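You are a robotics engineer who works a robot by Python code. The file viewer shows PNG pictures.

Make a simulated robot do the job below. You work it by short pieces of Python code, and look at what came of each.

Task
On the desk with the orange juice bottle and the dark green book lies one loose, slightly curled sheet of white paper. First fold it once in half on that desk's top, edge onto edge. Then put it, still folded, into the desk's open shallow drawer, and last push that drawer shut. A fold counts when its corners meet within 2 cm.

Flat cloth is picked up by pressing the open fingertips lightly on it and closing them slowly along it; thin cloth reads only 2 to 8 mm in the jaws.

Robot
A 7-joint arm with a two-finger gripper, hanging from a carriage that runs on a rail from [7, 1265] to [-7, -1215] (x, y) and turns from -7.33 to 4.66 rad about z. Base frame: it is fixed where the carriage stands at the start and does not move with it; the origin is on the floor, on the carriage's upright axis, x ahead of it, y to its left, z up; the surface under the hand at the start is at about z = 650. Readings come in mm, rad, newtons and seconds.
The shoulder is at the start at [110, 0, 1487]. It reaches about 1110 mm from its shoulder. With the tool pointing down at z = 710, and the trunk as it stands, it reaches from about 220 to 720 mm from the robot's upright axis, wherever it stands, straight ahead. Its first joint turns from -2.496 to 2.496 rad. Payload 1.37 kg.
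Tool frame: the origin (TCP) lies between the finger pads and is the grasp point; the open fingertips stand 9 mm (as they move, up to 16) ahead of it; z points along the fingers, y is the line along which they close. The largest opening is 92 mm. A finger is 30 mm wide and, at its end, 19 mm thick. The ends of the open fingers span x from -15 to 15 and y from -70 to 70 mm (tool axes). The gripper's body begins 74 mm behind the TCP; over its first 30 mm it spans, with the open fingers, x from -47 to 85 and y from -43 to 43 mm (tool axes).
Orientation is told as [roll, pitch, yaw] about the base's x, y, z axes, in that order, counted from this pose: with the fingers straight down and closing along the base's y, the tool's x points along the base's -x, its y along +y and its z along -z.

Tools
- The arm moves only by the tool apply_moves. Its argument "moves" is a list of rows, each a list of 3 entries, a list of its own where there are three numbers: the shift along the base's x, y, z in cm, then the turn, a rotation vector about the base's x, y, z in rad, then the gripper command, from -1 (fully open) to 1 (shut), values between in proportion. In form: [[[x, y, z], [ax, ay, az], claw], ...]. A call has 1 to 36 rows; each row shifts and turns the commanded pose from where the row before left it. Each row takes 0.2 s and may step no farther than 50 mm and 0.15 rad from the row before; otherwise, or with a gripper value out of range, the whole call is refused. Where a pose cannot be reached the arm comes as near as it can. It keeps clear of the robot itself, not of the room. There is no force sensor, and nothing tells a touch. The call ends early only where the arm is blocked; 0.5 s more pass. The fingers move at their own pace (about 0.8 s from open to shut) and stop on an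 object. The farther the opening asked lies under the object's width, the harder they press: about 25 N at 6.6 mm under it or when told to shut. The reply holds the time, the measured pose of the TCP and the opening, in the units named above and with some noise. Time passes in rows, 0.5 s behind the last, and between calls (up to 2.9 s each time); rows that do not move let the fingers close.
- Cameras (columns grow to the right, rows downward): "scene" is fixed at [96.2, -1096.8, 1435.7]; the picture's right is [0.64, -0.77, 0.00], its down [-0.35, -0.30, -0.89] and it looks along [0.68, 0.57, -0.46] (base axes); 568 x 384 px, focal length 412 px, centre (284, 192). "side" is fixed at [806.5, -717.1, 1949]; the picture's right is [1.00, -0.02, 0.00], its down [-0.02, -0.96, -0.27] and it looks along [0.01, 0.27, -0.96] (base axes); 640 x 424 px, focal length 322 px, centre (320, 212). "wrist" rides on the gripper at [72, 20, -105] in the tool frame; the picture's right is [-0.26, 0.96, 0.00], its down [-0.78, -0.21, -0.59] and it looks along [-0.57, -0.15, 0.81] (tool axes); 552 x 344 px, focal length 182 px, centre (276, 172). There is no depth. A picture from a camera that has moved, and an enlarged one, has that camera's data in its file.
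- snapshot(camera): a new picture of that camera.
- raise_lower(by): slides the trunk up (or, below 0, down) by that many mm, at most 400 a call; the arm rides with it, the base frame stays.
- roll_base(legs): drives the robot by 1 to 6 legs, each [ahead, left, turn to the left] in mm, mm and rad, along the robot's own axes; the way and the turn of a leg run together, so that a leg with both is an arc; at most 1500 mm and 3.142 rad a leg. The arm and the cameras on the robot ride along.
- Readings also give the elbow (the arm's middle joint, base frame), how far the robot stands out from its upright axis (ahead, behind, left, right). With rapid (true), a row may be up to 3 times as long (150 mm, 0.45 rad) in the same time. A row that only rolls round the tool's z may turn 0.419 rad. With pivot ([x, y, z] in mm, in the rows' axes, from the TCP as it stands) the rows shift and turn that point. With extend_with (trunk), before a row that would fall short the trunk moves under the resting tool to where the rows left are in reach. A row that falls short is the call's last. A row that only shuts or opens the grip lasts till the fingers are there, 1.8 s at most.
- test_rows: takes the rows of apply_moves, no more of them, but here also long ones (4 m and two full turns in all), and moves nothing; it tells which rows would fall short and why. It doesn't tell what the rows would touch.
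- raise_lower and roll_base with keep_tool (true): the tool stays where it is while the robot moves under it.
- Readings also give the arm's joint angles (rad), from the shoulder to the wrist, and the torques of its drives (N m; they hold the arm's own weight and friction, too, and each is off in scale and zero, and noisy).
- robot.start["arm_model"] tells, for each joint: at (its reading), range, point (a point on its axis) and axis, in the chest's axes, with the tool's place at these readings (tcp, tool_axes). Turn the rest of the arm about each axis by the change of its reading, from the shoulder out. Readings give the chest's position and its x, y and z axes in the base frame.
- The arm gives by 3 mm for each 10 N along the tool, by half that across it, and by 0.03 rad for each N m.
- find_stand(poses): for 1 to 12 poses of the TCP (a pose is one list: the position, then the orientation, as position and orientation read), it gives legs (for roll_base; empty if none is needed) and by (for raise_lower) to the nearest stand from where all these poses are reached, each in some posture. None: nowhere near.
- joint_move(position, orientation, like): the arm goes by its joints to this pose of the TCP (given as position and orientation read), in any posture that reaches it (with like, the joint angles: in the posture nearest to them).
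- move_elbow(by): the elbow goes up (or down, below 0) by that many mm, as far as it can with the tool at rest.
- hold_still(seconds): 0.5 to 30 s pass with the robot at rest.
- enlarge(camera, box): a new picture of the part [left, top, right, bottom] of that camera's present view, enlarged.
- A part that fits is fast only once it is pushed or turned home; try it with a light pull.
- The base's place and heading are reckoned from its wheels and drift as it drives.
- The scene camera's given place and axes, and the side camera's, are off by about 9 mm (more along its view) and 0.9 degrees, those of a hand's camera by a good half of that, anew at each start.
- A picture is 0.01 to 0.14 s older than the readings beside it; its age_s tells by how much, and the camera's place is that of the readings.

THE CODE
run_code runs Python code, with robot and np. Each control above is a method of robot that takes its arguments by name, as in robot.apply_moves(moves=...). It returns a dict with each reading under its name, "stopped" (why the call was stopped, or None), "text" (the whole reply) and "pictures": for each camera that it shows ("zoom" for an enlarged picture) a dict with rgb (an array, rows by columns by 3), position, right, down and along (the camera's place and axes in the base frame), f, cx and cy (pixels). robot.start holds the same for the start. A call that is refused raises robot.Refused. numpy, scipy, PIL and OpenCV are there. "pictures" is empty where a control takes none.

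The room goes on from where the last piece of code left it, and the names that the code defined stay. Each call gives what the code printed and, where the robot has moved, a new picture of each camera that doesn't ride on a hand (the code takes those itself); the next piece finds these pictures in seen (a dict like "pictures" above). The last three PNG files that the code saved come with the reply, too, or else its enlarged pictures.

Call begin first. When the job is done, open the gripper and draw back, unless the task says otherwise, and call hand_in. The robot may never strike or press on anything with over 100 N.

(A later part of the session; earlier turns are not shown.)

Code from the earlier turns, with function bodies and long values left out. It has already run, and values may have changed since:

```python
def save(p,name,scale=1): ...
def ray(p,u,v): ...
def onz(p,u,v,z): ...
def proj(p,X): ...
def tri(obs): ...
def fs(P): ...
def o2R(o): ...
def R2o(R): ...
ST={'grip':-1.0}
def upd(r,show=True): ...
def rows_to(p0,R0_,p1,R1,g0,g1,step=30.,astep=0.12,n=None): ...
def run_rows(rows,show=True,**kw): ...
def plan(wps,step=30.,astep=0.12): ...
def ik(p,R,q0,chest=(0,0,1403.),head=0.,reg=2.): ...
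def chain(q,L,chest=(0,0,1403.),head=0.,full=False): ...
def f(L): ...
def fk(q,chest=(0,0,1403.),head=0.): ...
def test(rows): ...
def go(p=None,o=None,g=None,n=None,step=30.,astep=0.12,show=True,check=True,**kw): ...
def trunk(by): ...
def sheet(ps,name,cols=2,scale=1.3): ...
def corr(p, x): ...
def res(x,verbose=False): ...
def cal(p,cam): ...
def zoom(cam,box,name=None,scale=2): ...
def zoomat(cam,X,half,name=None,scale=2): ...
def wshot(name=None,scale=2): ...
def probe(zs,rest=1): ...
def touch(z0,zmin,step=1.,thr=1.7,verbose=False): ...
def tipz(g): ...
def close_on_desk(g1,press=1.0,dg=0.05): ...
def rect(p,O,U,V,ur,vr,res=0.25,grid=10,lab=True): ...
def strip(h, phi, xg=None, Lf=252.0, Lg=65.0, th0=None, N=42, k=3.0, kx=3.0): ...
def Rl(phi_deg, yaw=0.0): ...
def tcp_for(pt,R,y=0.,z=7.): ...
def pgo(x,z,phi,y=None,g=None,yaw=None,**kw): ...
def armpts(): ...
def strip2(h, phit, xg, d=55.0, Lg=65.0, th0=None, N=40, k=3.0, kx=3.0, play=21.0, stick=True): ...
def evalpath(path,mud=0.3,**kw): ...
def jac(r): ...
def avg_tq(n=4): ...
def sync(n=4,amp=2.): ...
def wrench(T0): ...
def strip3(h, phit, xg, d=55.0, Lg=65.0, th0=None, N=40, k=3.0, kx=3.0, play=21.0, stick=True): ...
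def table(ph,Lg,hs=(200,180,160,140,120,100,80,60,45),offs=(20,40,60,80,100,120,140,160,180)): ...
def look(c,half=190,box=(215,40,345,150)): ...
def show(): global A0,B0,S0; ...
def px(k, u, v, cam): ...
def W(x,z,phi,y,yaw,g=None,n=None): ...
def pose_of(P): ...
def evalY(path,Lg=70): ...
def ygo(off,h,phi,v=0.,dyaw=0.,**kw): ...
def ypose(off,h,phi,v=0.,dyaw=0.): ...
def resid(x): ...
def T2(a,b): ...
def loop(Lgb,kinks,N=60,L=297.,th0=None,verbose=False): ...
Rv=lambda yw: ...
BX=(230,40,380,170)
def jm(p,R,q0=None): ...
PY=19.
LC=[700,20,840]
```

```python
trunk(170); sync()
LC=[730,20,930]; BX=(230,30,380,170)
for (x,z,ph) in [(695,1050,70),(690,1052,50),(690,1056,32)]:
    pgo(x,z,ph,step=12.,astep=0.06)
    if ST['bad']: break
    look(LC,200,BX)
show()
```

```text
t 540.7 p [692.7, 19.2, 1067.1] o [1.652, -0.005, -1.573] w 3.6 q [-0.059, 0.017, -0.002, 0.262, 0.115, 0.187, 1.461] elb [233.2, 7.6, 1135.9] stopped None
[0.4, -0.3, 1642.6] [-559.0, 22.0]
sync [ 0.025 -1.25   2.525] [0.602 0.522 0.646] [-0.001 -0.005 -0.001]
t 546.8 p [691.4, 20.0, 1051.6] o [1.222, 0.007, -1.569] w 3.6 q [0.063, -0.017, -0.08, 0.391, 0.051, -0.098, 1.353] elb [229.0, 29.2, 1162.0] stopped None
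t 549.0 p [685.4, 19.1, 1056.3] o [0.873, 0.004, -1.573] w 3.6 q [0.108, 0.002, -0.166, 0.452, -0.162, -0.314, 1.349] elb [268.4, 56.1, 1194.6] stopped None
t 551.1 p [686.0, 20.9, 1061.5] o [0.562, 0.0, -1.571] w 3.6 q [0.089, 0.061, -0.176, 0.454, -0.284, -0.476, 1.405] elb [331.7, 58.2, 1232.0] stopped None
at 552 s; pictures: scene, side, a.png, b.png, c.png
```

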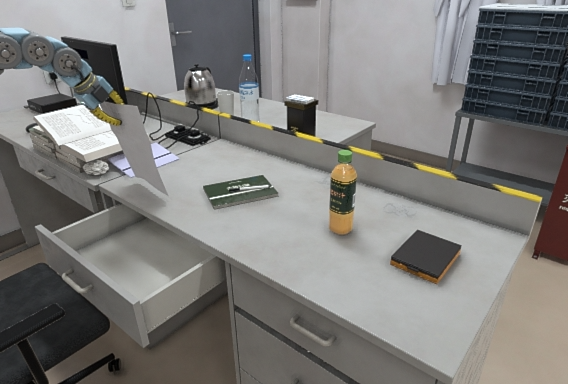

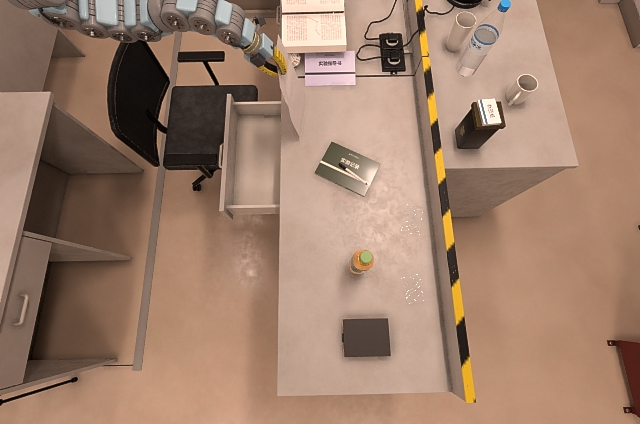

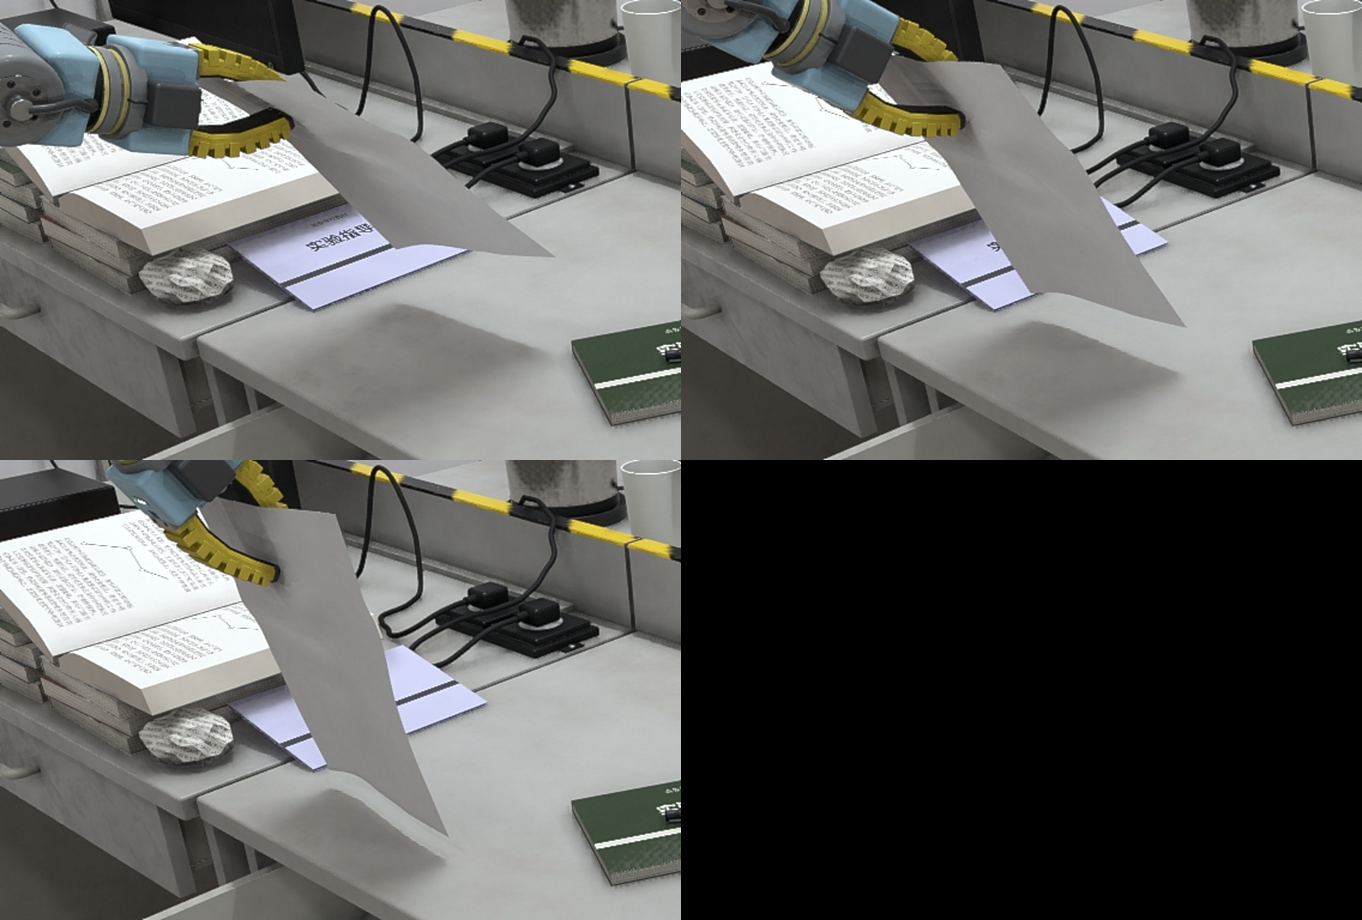

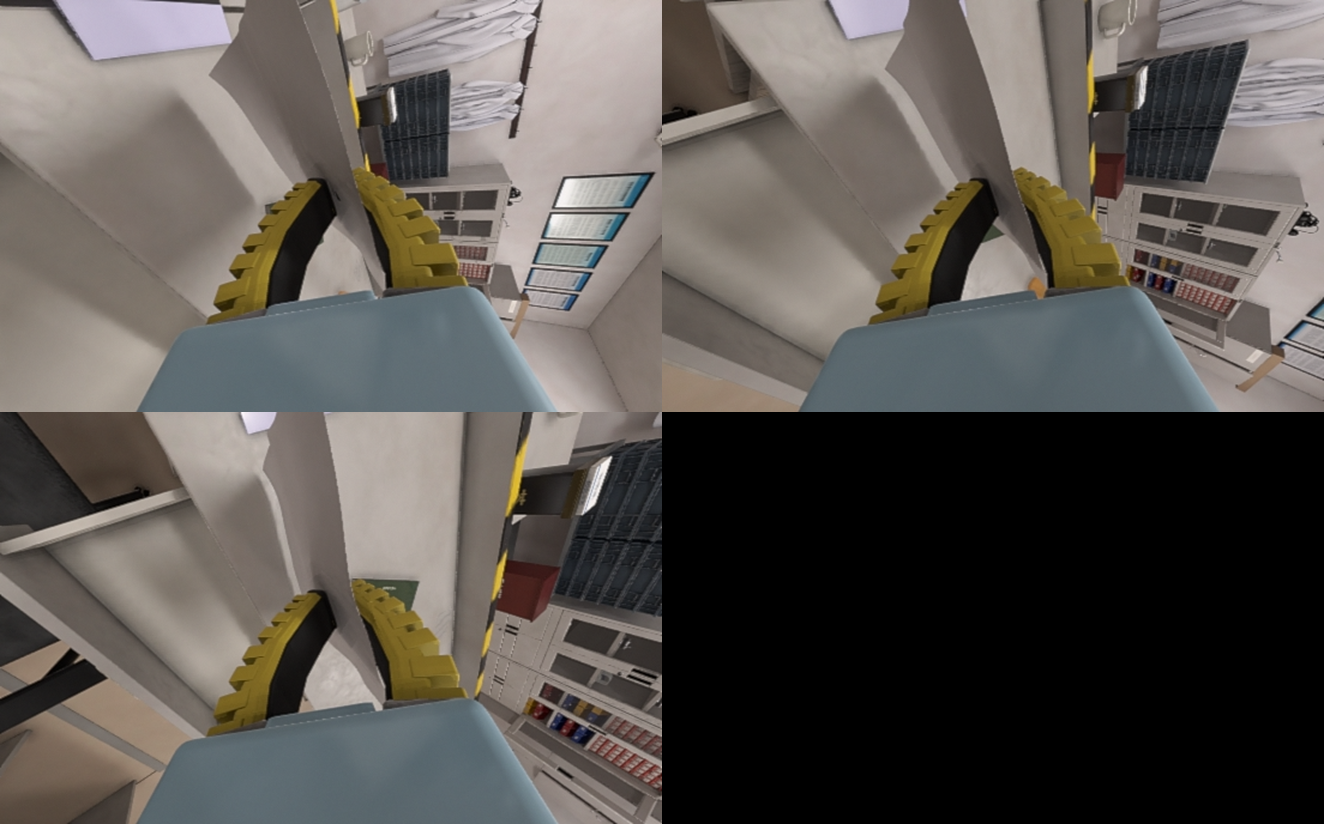

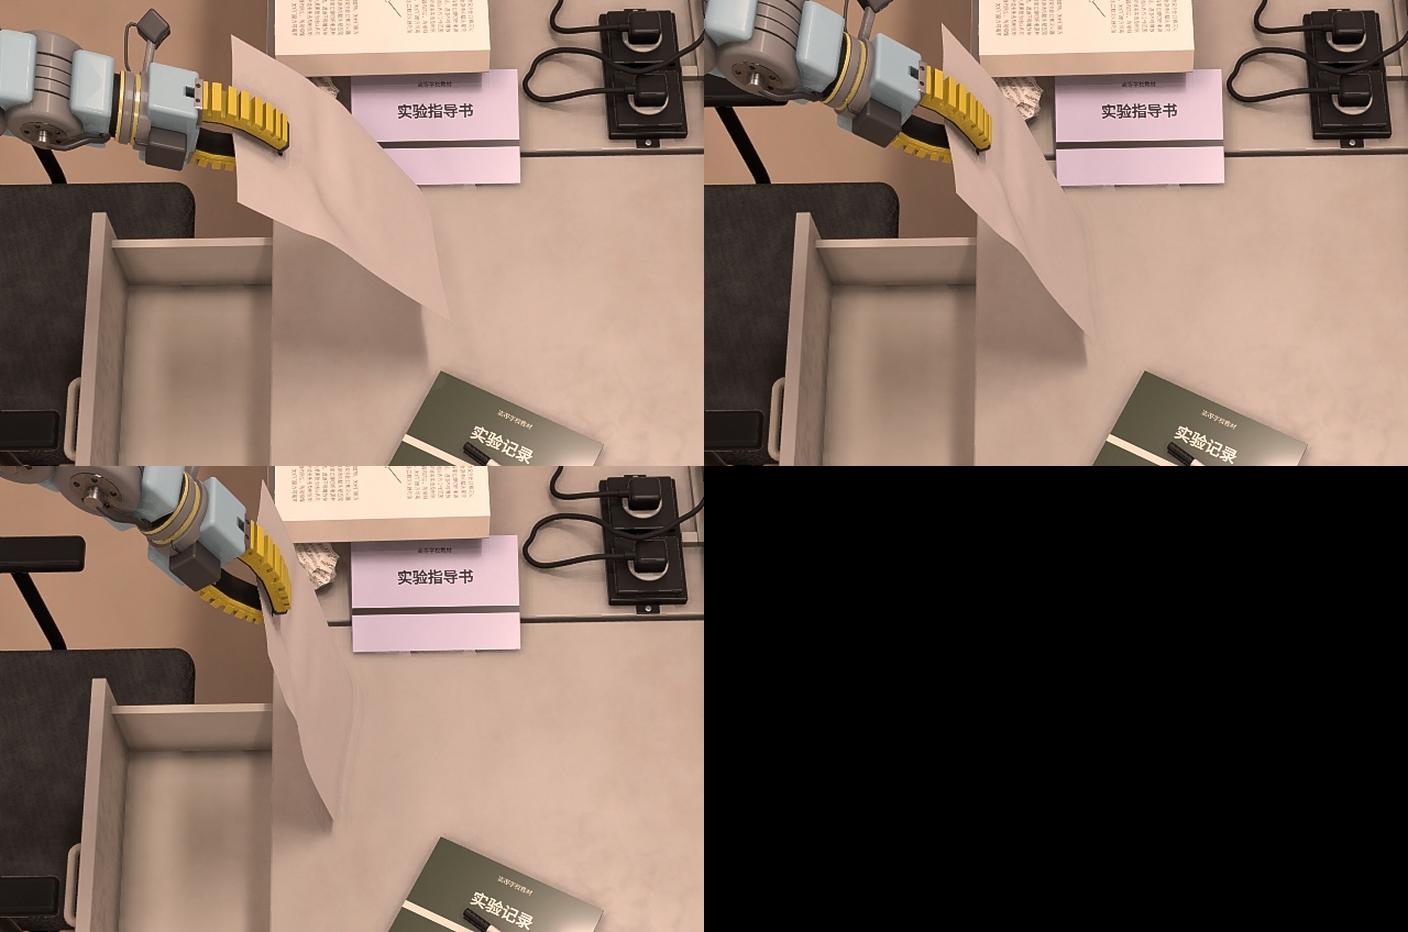

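```python
for (x,z,ph) in [(695,1056,15),(705,1054,0),(715,1050,-10)]:
    pgo(x,z,ph,step=12.,astep=0.06)
    if ST['bad']: break
    look(LC,200,BX)
show()
```

```text
t 553.4 p [695.6, 19.3, 1063.2] o [0.269, 0.002, -1.576] w 3.6 q [0.119, 0.14, -0.175, 0.4, -0.318, -0.583, 1.459] elb [404.2, 45.9, 1266.9] stopped None
t 555.5 p [706.6, 18.8, 1059.7] o [0.001, 0.006, -1.578] w 3.6 q [0.192, 0.232, -0.183, 0.288, -0.288, -0.623, 1.541] elb [481.1, 29.2, 1313.6] stopped None
t 556.8 p [716.0, 19.8, 1057.2] o [-0.172, -0.002, -1.573] w 3.6 q [0.209, 0.335, -0.162, 0.14, -0.162, -0.586, 1.639] elb [540.3, 7.2, 1363.6] stopped None
at 557 s; pictures: scene, side, a.png, b.png, c.png
```

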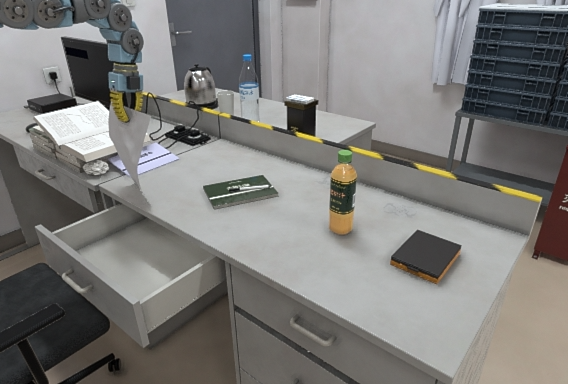

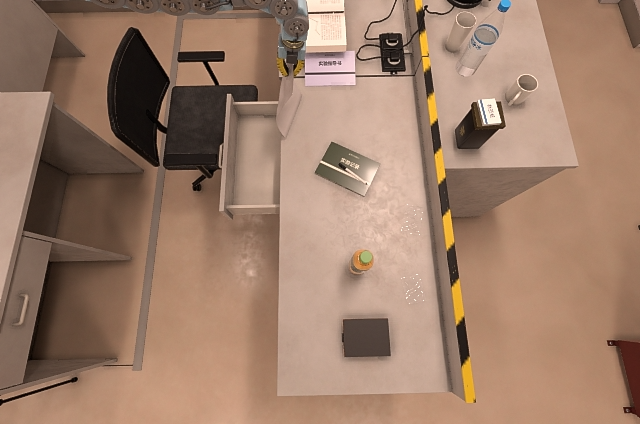

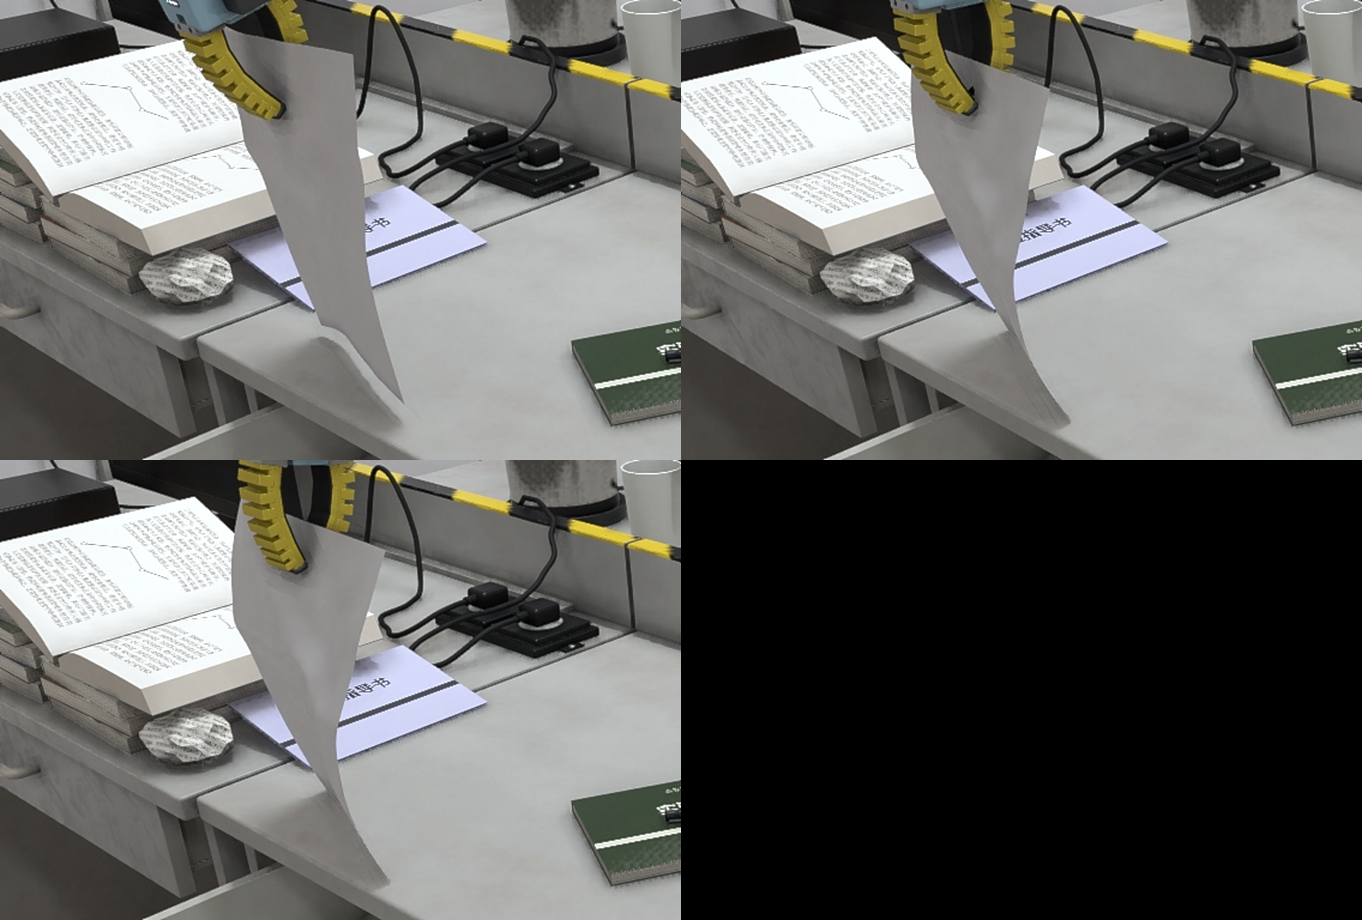

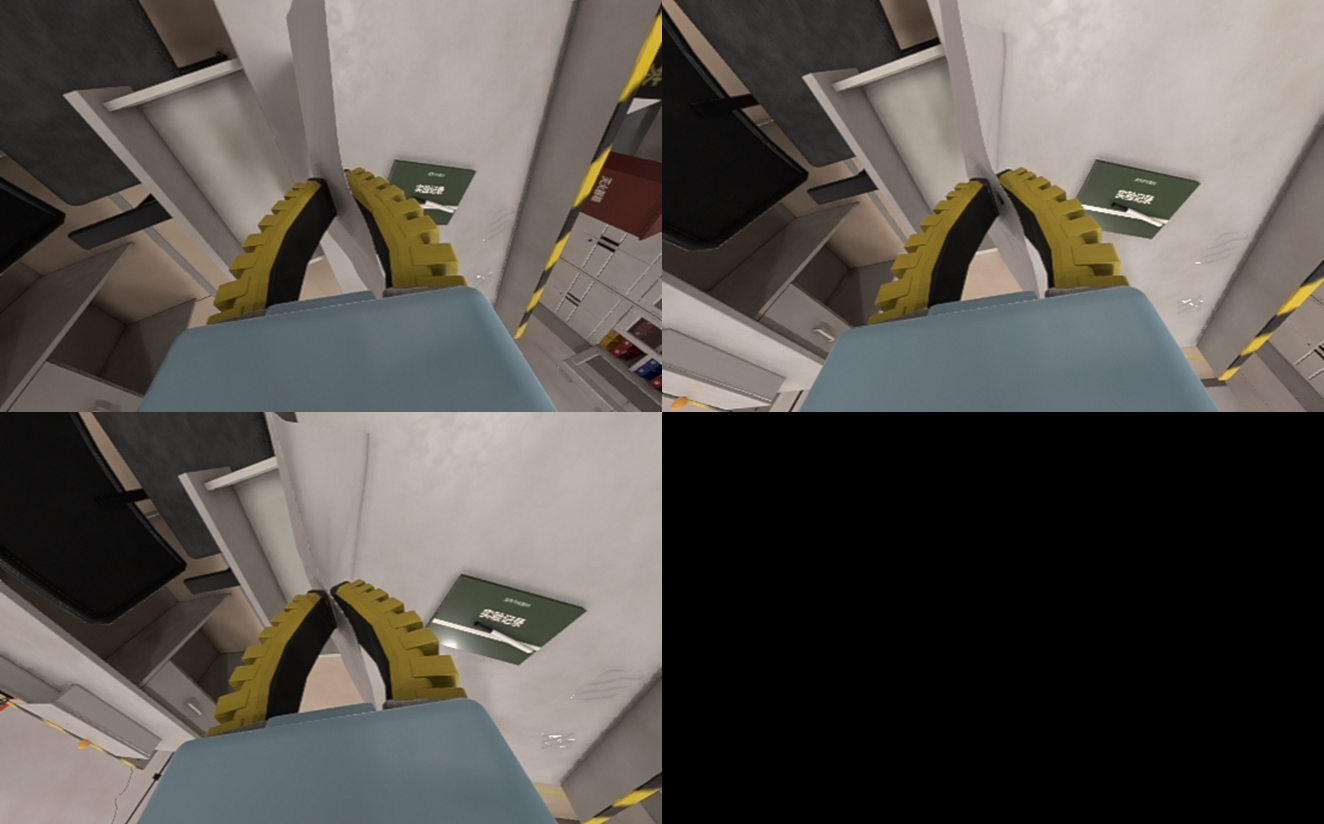

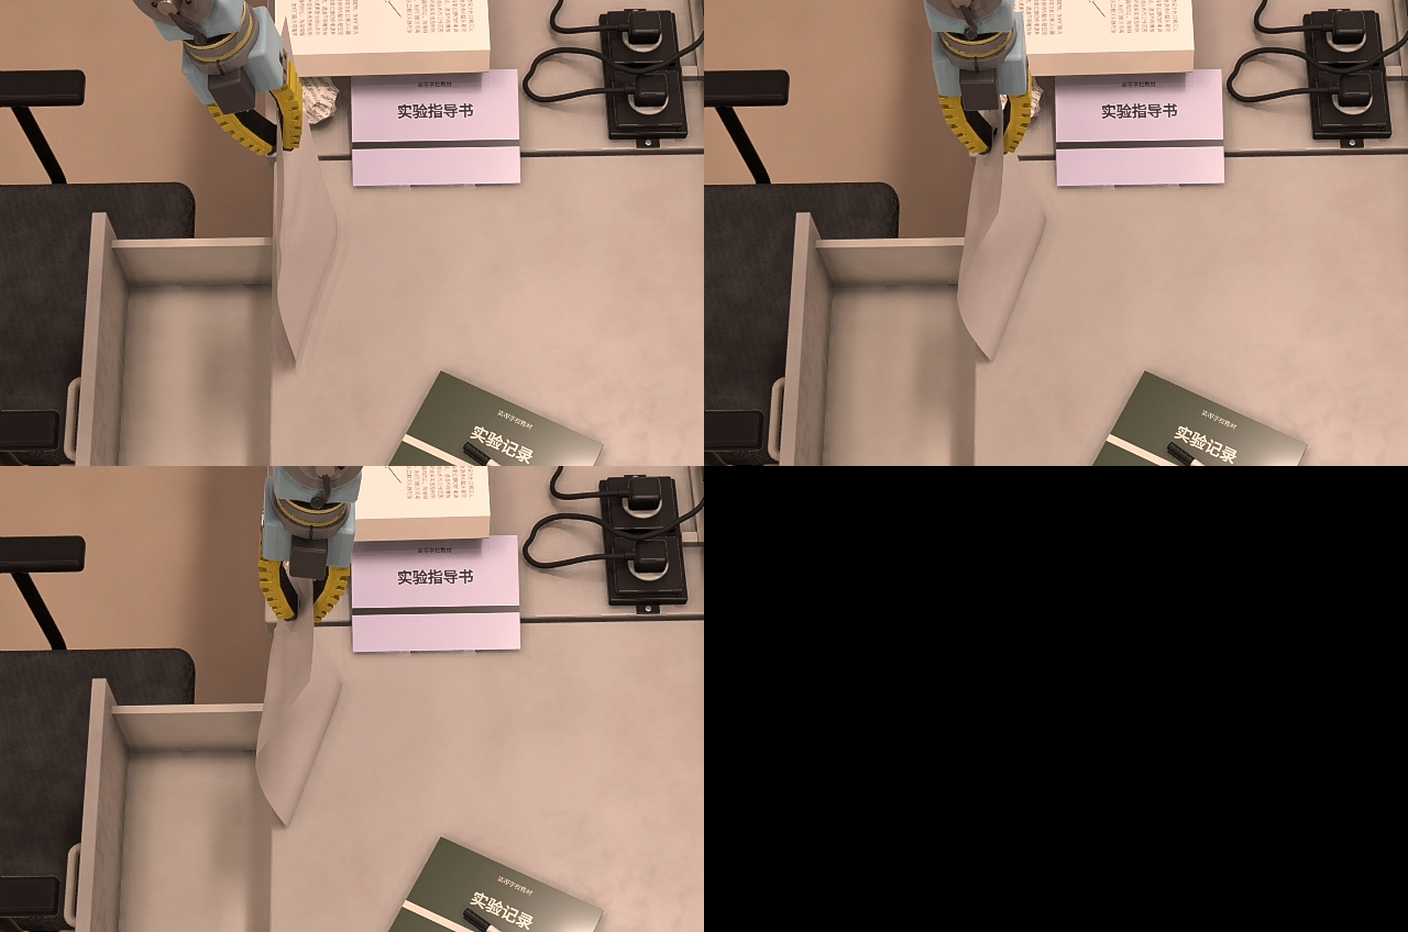

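```python
pgo(730,1050,-10,step=8.)
trunk(-80)
pgo(755,1048,-10,step=8.)
LC=[760,20,930]
look(LC,200,BX)
trunk(-90)
pgo(790,1042,-6,step=8.)
look(LC,200,BX)
show()
```

```text
t 558.7 p [735.2, 19.3, 1055.5] o [-0.172, -0.001, -1.571] w 3.6 q [0.155, 0.412, -0.12, 0.021, -0.068, -0.499, 1.662] elb [570.9, 1.3, 1405.3] stopped None
t 561.0 p [732.5, 20.2, 1056.4] o [-0.174, -0.003, -1.571] w 3.6 q [0.293, 0.353, -0.232, 0.173, -0.216, -0.656, 1.644] elb [548.3, 2.6, 1326.9] stopped None
[0.4, 0.3, 1560.7] [-479.0, 102.0]
t 562.2 p [756.8, 18.1, 1055.4] o [-0.171, 0.004, -1.573] w 3.6 q [0.257, 0.435, -0.188, 0.049, -0.075, -0.562, 1.684] elb [583.7, -9.0, 1373.1] stopped None
t 564.6 p [756.8, 18.3, 1055.1] o [-0.172, 0.004, -1.573] w 3.6 q [0.405, 0.431, -0.3, 0.122, -0.131, -0.667, 1.716] elb [573.0, -15.1, 1319.4] stopped None
[0.0, 0.1, 1473.7] [-389.0, 192.0]
t 566.3 p [790.0, 19.0, 1046.7] o [-0.104, -0.004, -1.575] w 3.6 q [0.319, 0.504, -0.234, 0.014, -0.014, -0.56, 1.724] elb [597.2, -16.6, 1354.7] stopped None
at 567 s; pictures: scene, side, a.png, b.png, c.png
```

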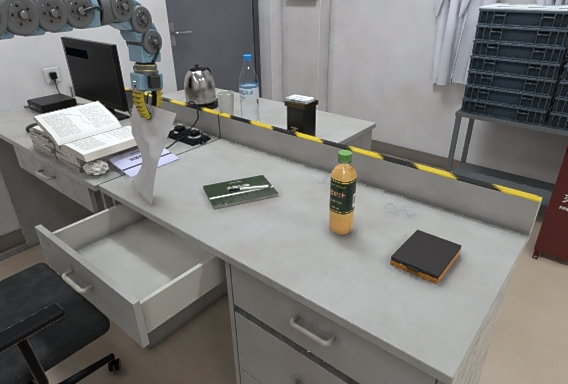

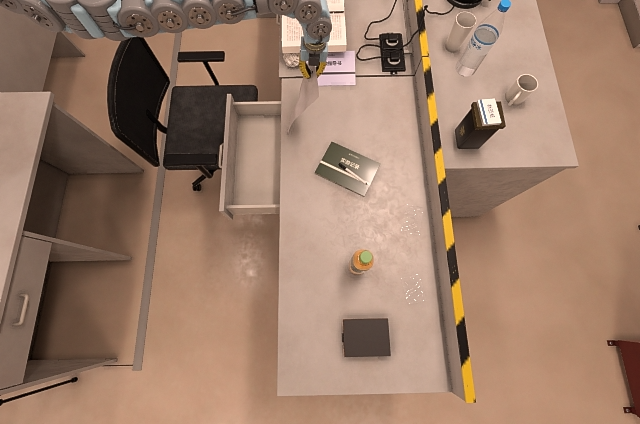

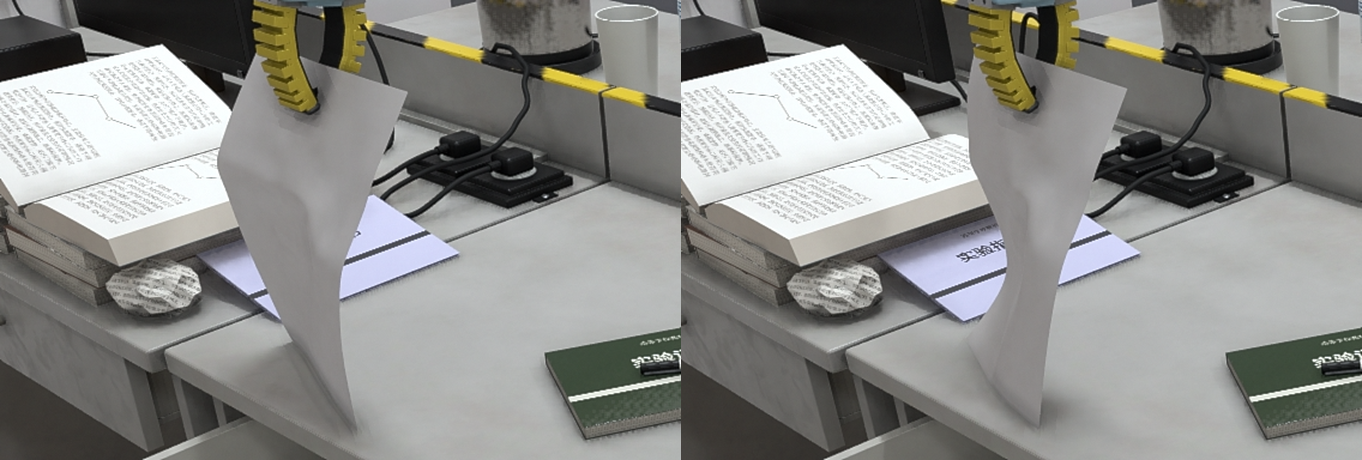

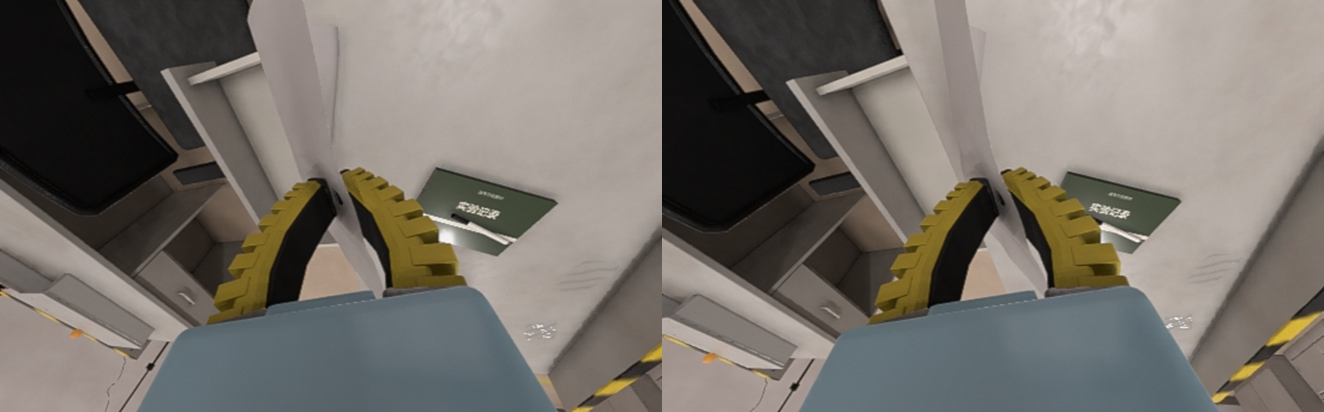

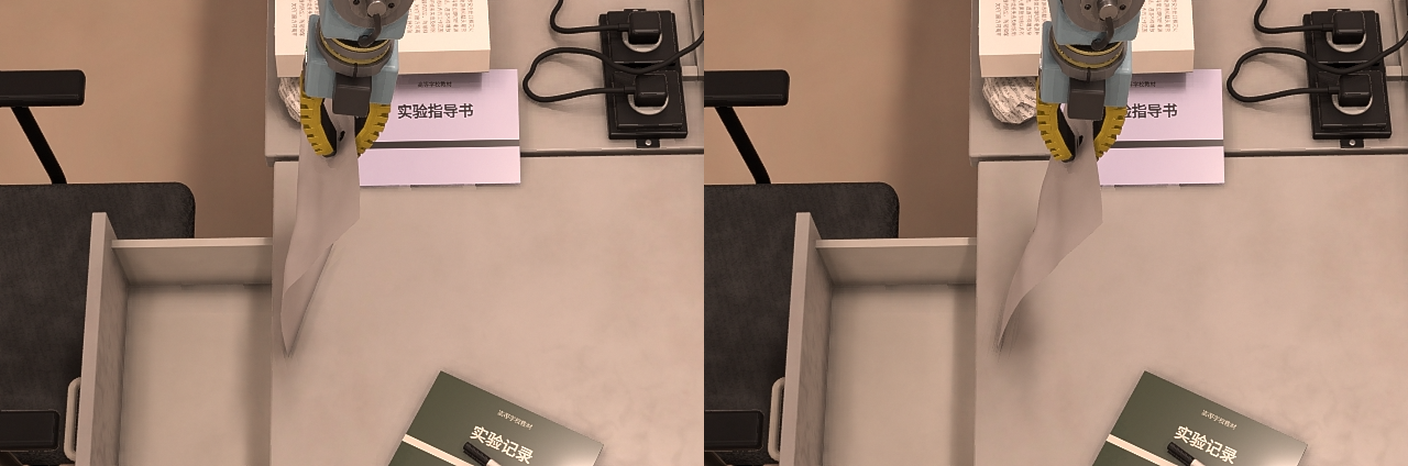

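```python
LC=[790,20,920]
for (x,z,ph) in [(825,1038,3),(855,1025,11),(875,1000,16)]:
    pgo(x,z,ph,step=8.,astep=0.05)
    if ST['bad']: break
    look(LC,200,BX)
show()
```

```text
t 568.7 p [823.9, 18.6, 1042.7] o [0.05, -0.003, -1.574] w 3.6 q [0.382, 0.494, -0.279, 0.019, -0.058, -0.508, 1.749] elb [589.6, -17.0, 1346.3] stopped None
t 570.1 p [853.0, 17.8, 1031.2] o [0.19, 0.001, -1.575] w 3.6 q [0.391, 0.478, -0.283, 0.014, -0.105, -0.442, 1.754] elb [589.3, -19.5, 1335.4] stopped None
t 572.4 p [873.3, 17.9, 1006.7] o [0.28, 0.001, -1.576] w 3.6 q [0.344, 0.463, -0.25, 0.01, -0.136, -0.393, 1.745] elb [588.5, -11.4, 1312.9] stopped None
at 573 s; pictures: scene, side, a.png, b.png, c.png
```

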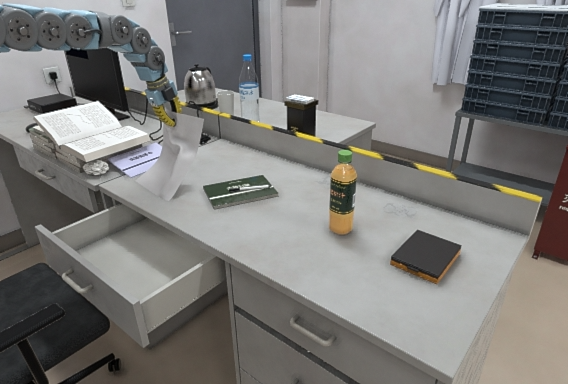

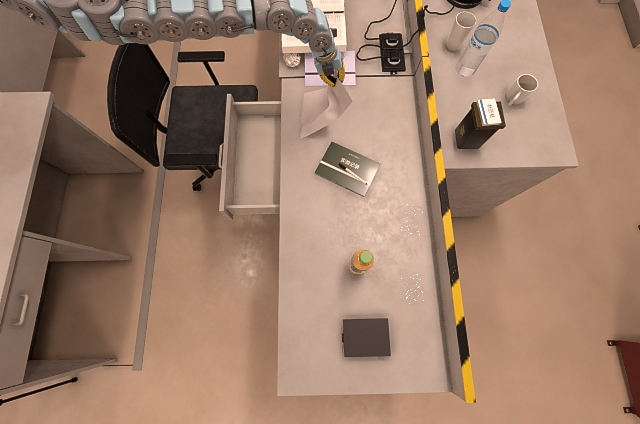

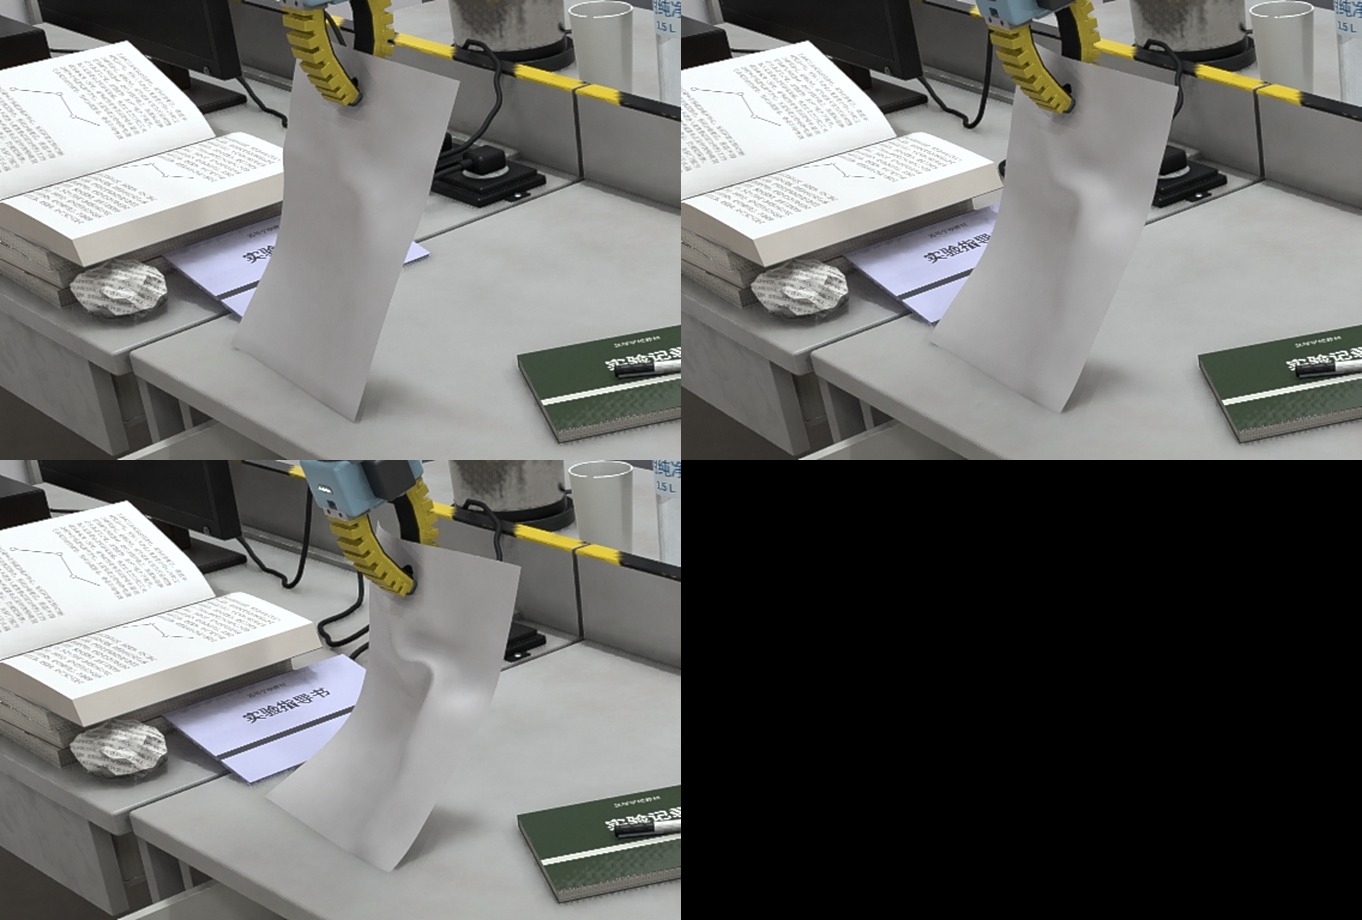

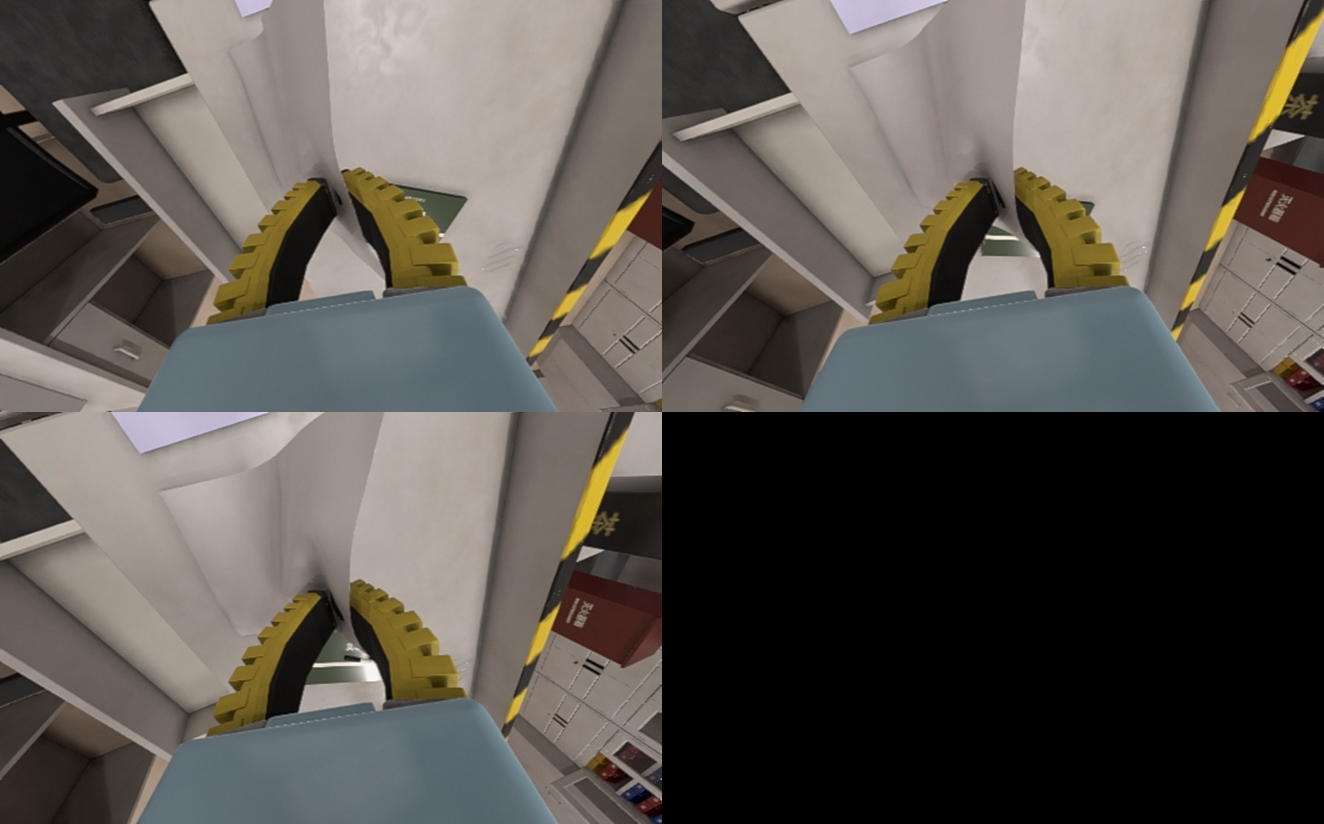

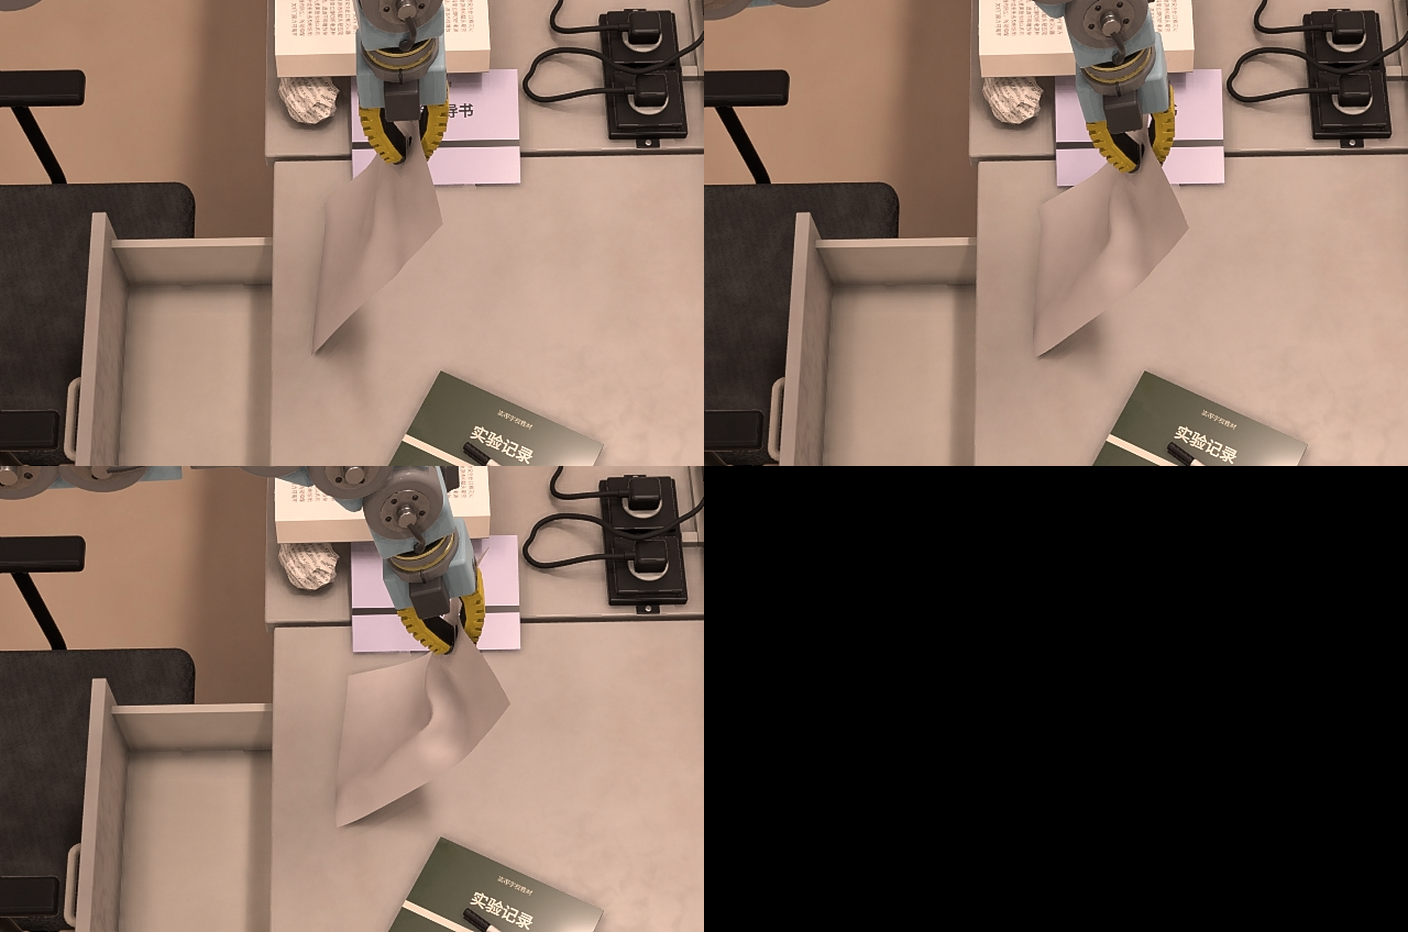

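```python
go(g=-0.6,n=6)
look(LC,200,BX)
pgo(860,1040,16,step=12.)
go(n=3,show=False)
look([850,20,830],200,(250,30,400,170))
show()
```

```text
t 575.4 p [872.5, 18.8, 1006.5] o [0.278, 0.001, -1.571] w 74.4 q [0.337, 0.463, -0.246, 0.01, -0.133, -0.393, 1.742] elb [588.8, -13.6, 1316.6] stopped None
t 576.7 p [857.4, 18.5, 1047.0] o [0.278, 0.001, -1.571] w 74.4 q [0.564, 0.456, -0.4, 0.042, -0.208, -0.442, 1.799] elb [568.9, -27.7, 1329.1] stopped None
at 577 s; pictures: scene, side, a.png, b.png, c.png
```

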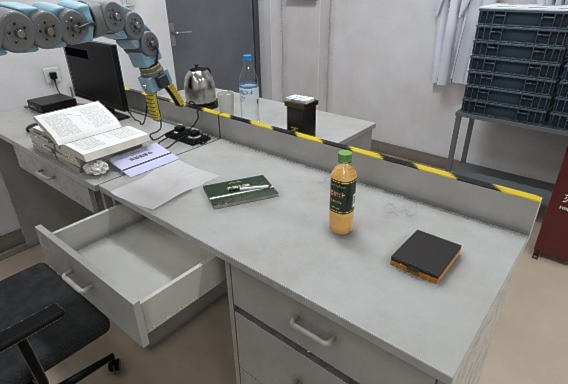

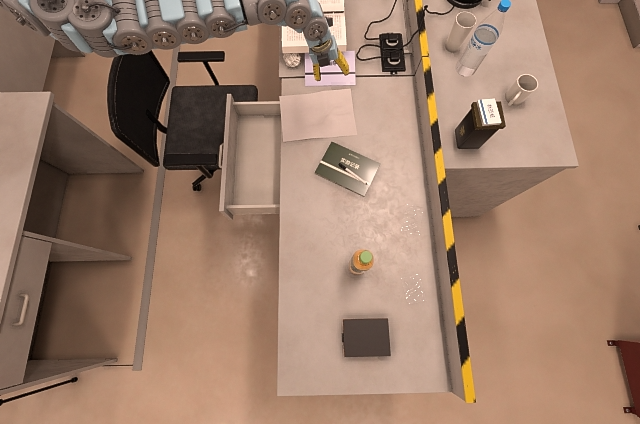

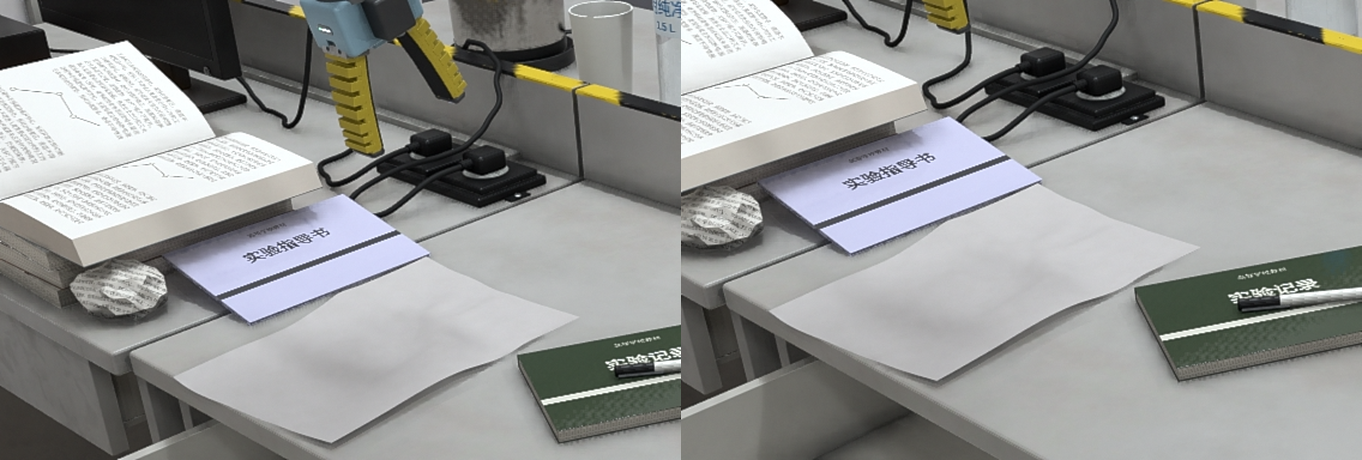

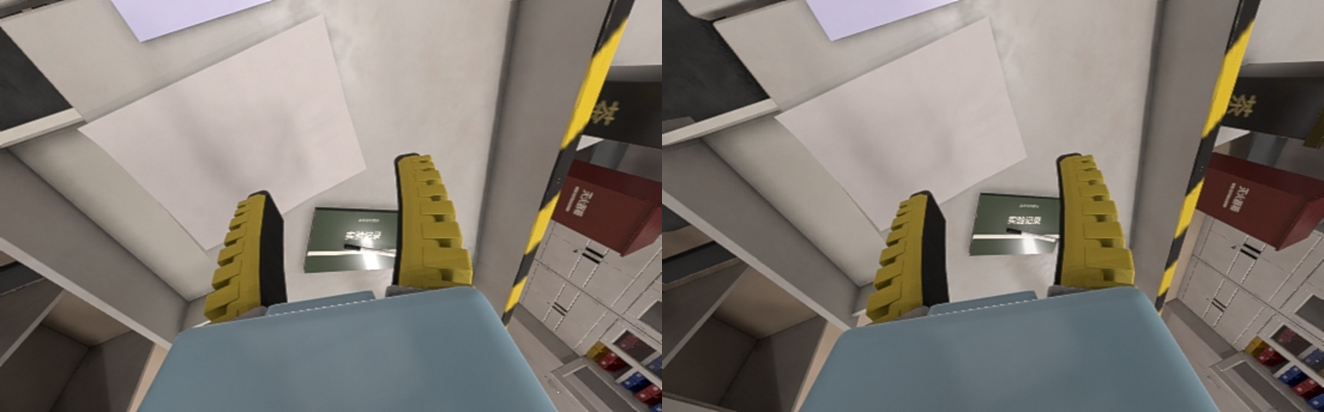

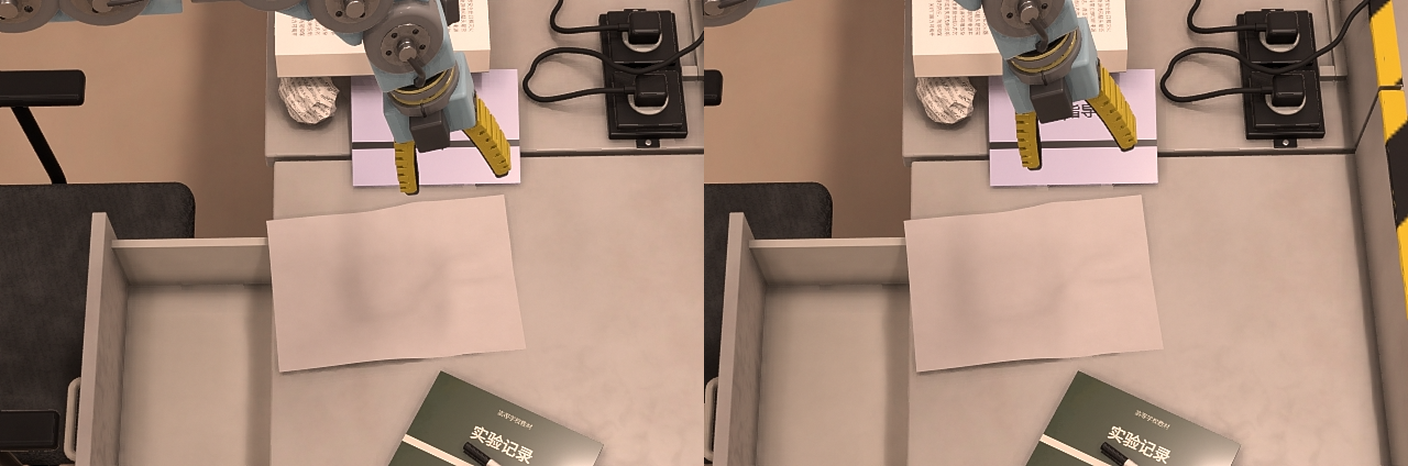

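```python
pgo(760,1000,20,step=25.)
z1=zoomat('scene',[805,15,810],140,'z1.png'); z2=zoomat('side',[805,15,805],140,'z2.png')
```

```text
t 579.6 p [757.7, 19.6, 1005.9] o [0.345, 0.004, -1.572] w 74.4 q [0.621, 0.18, -0.602, 0.298, -0.953, -0.536, 1.346] elb [453.7, 69.4, 1211.9] stopped None
at 580 s; pictures: scene, side, z1.png, z2.png
```

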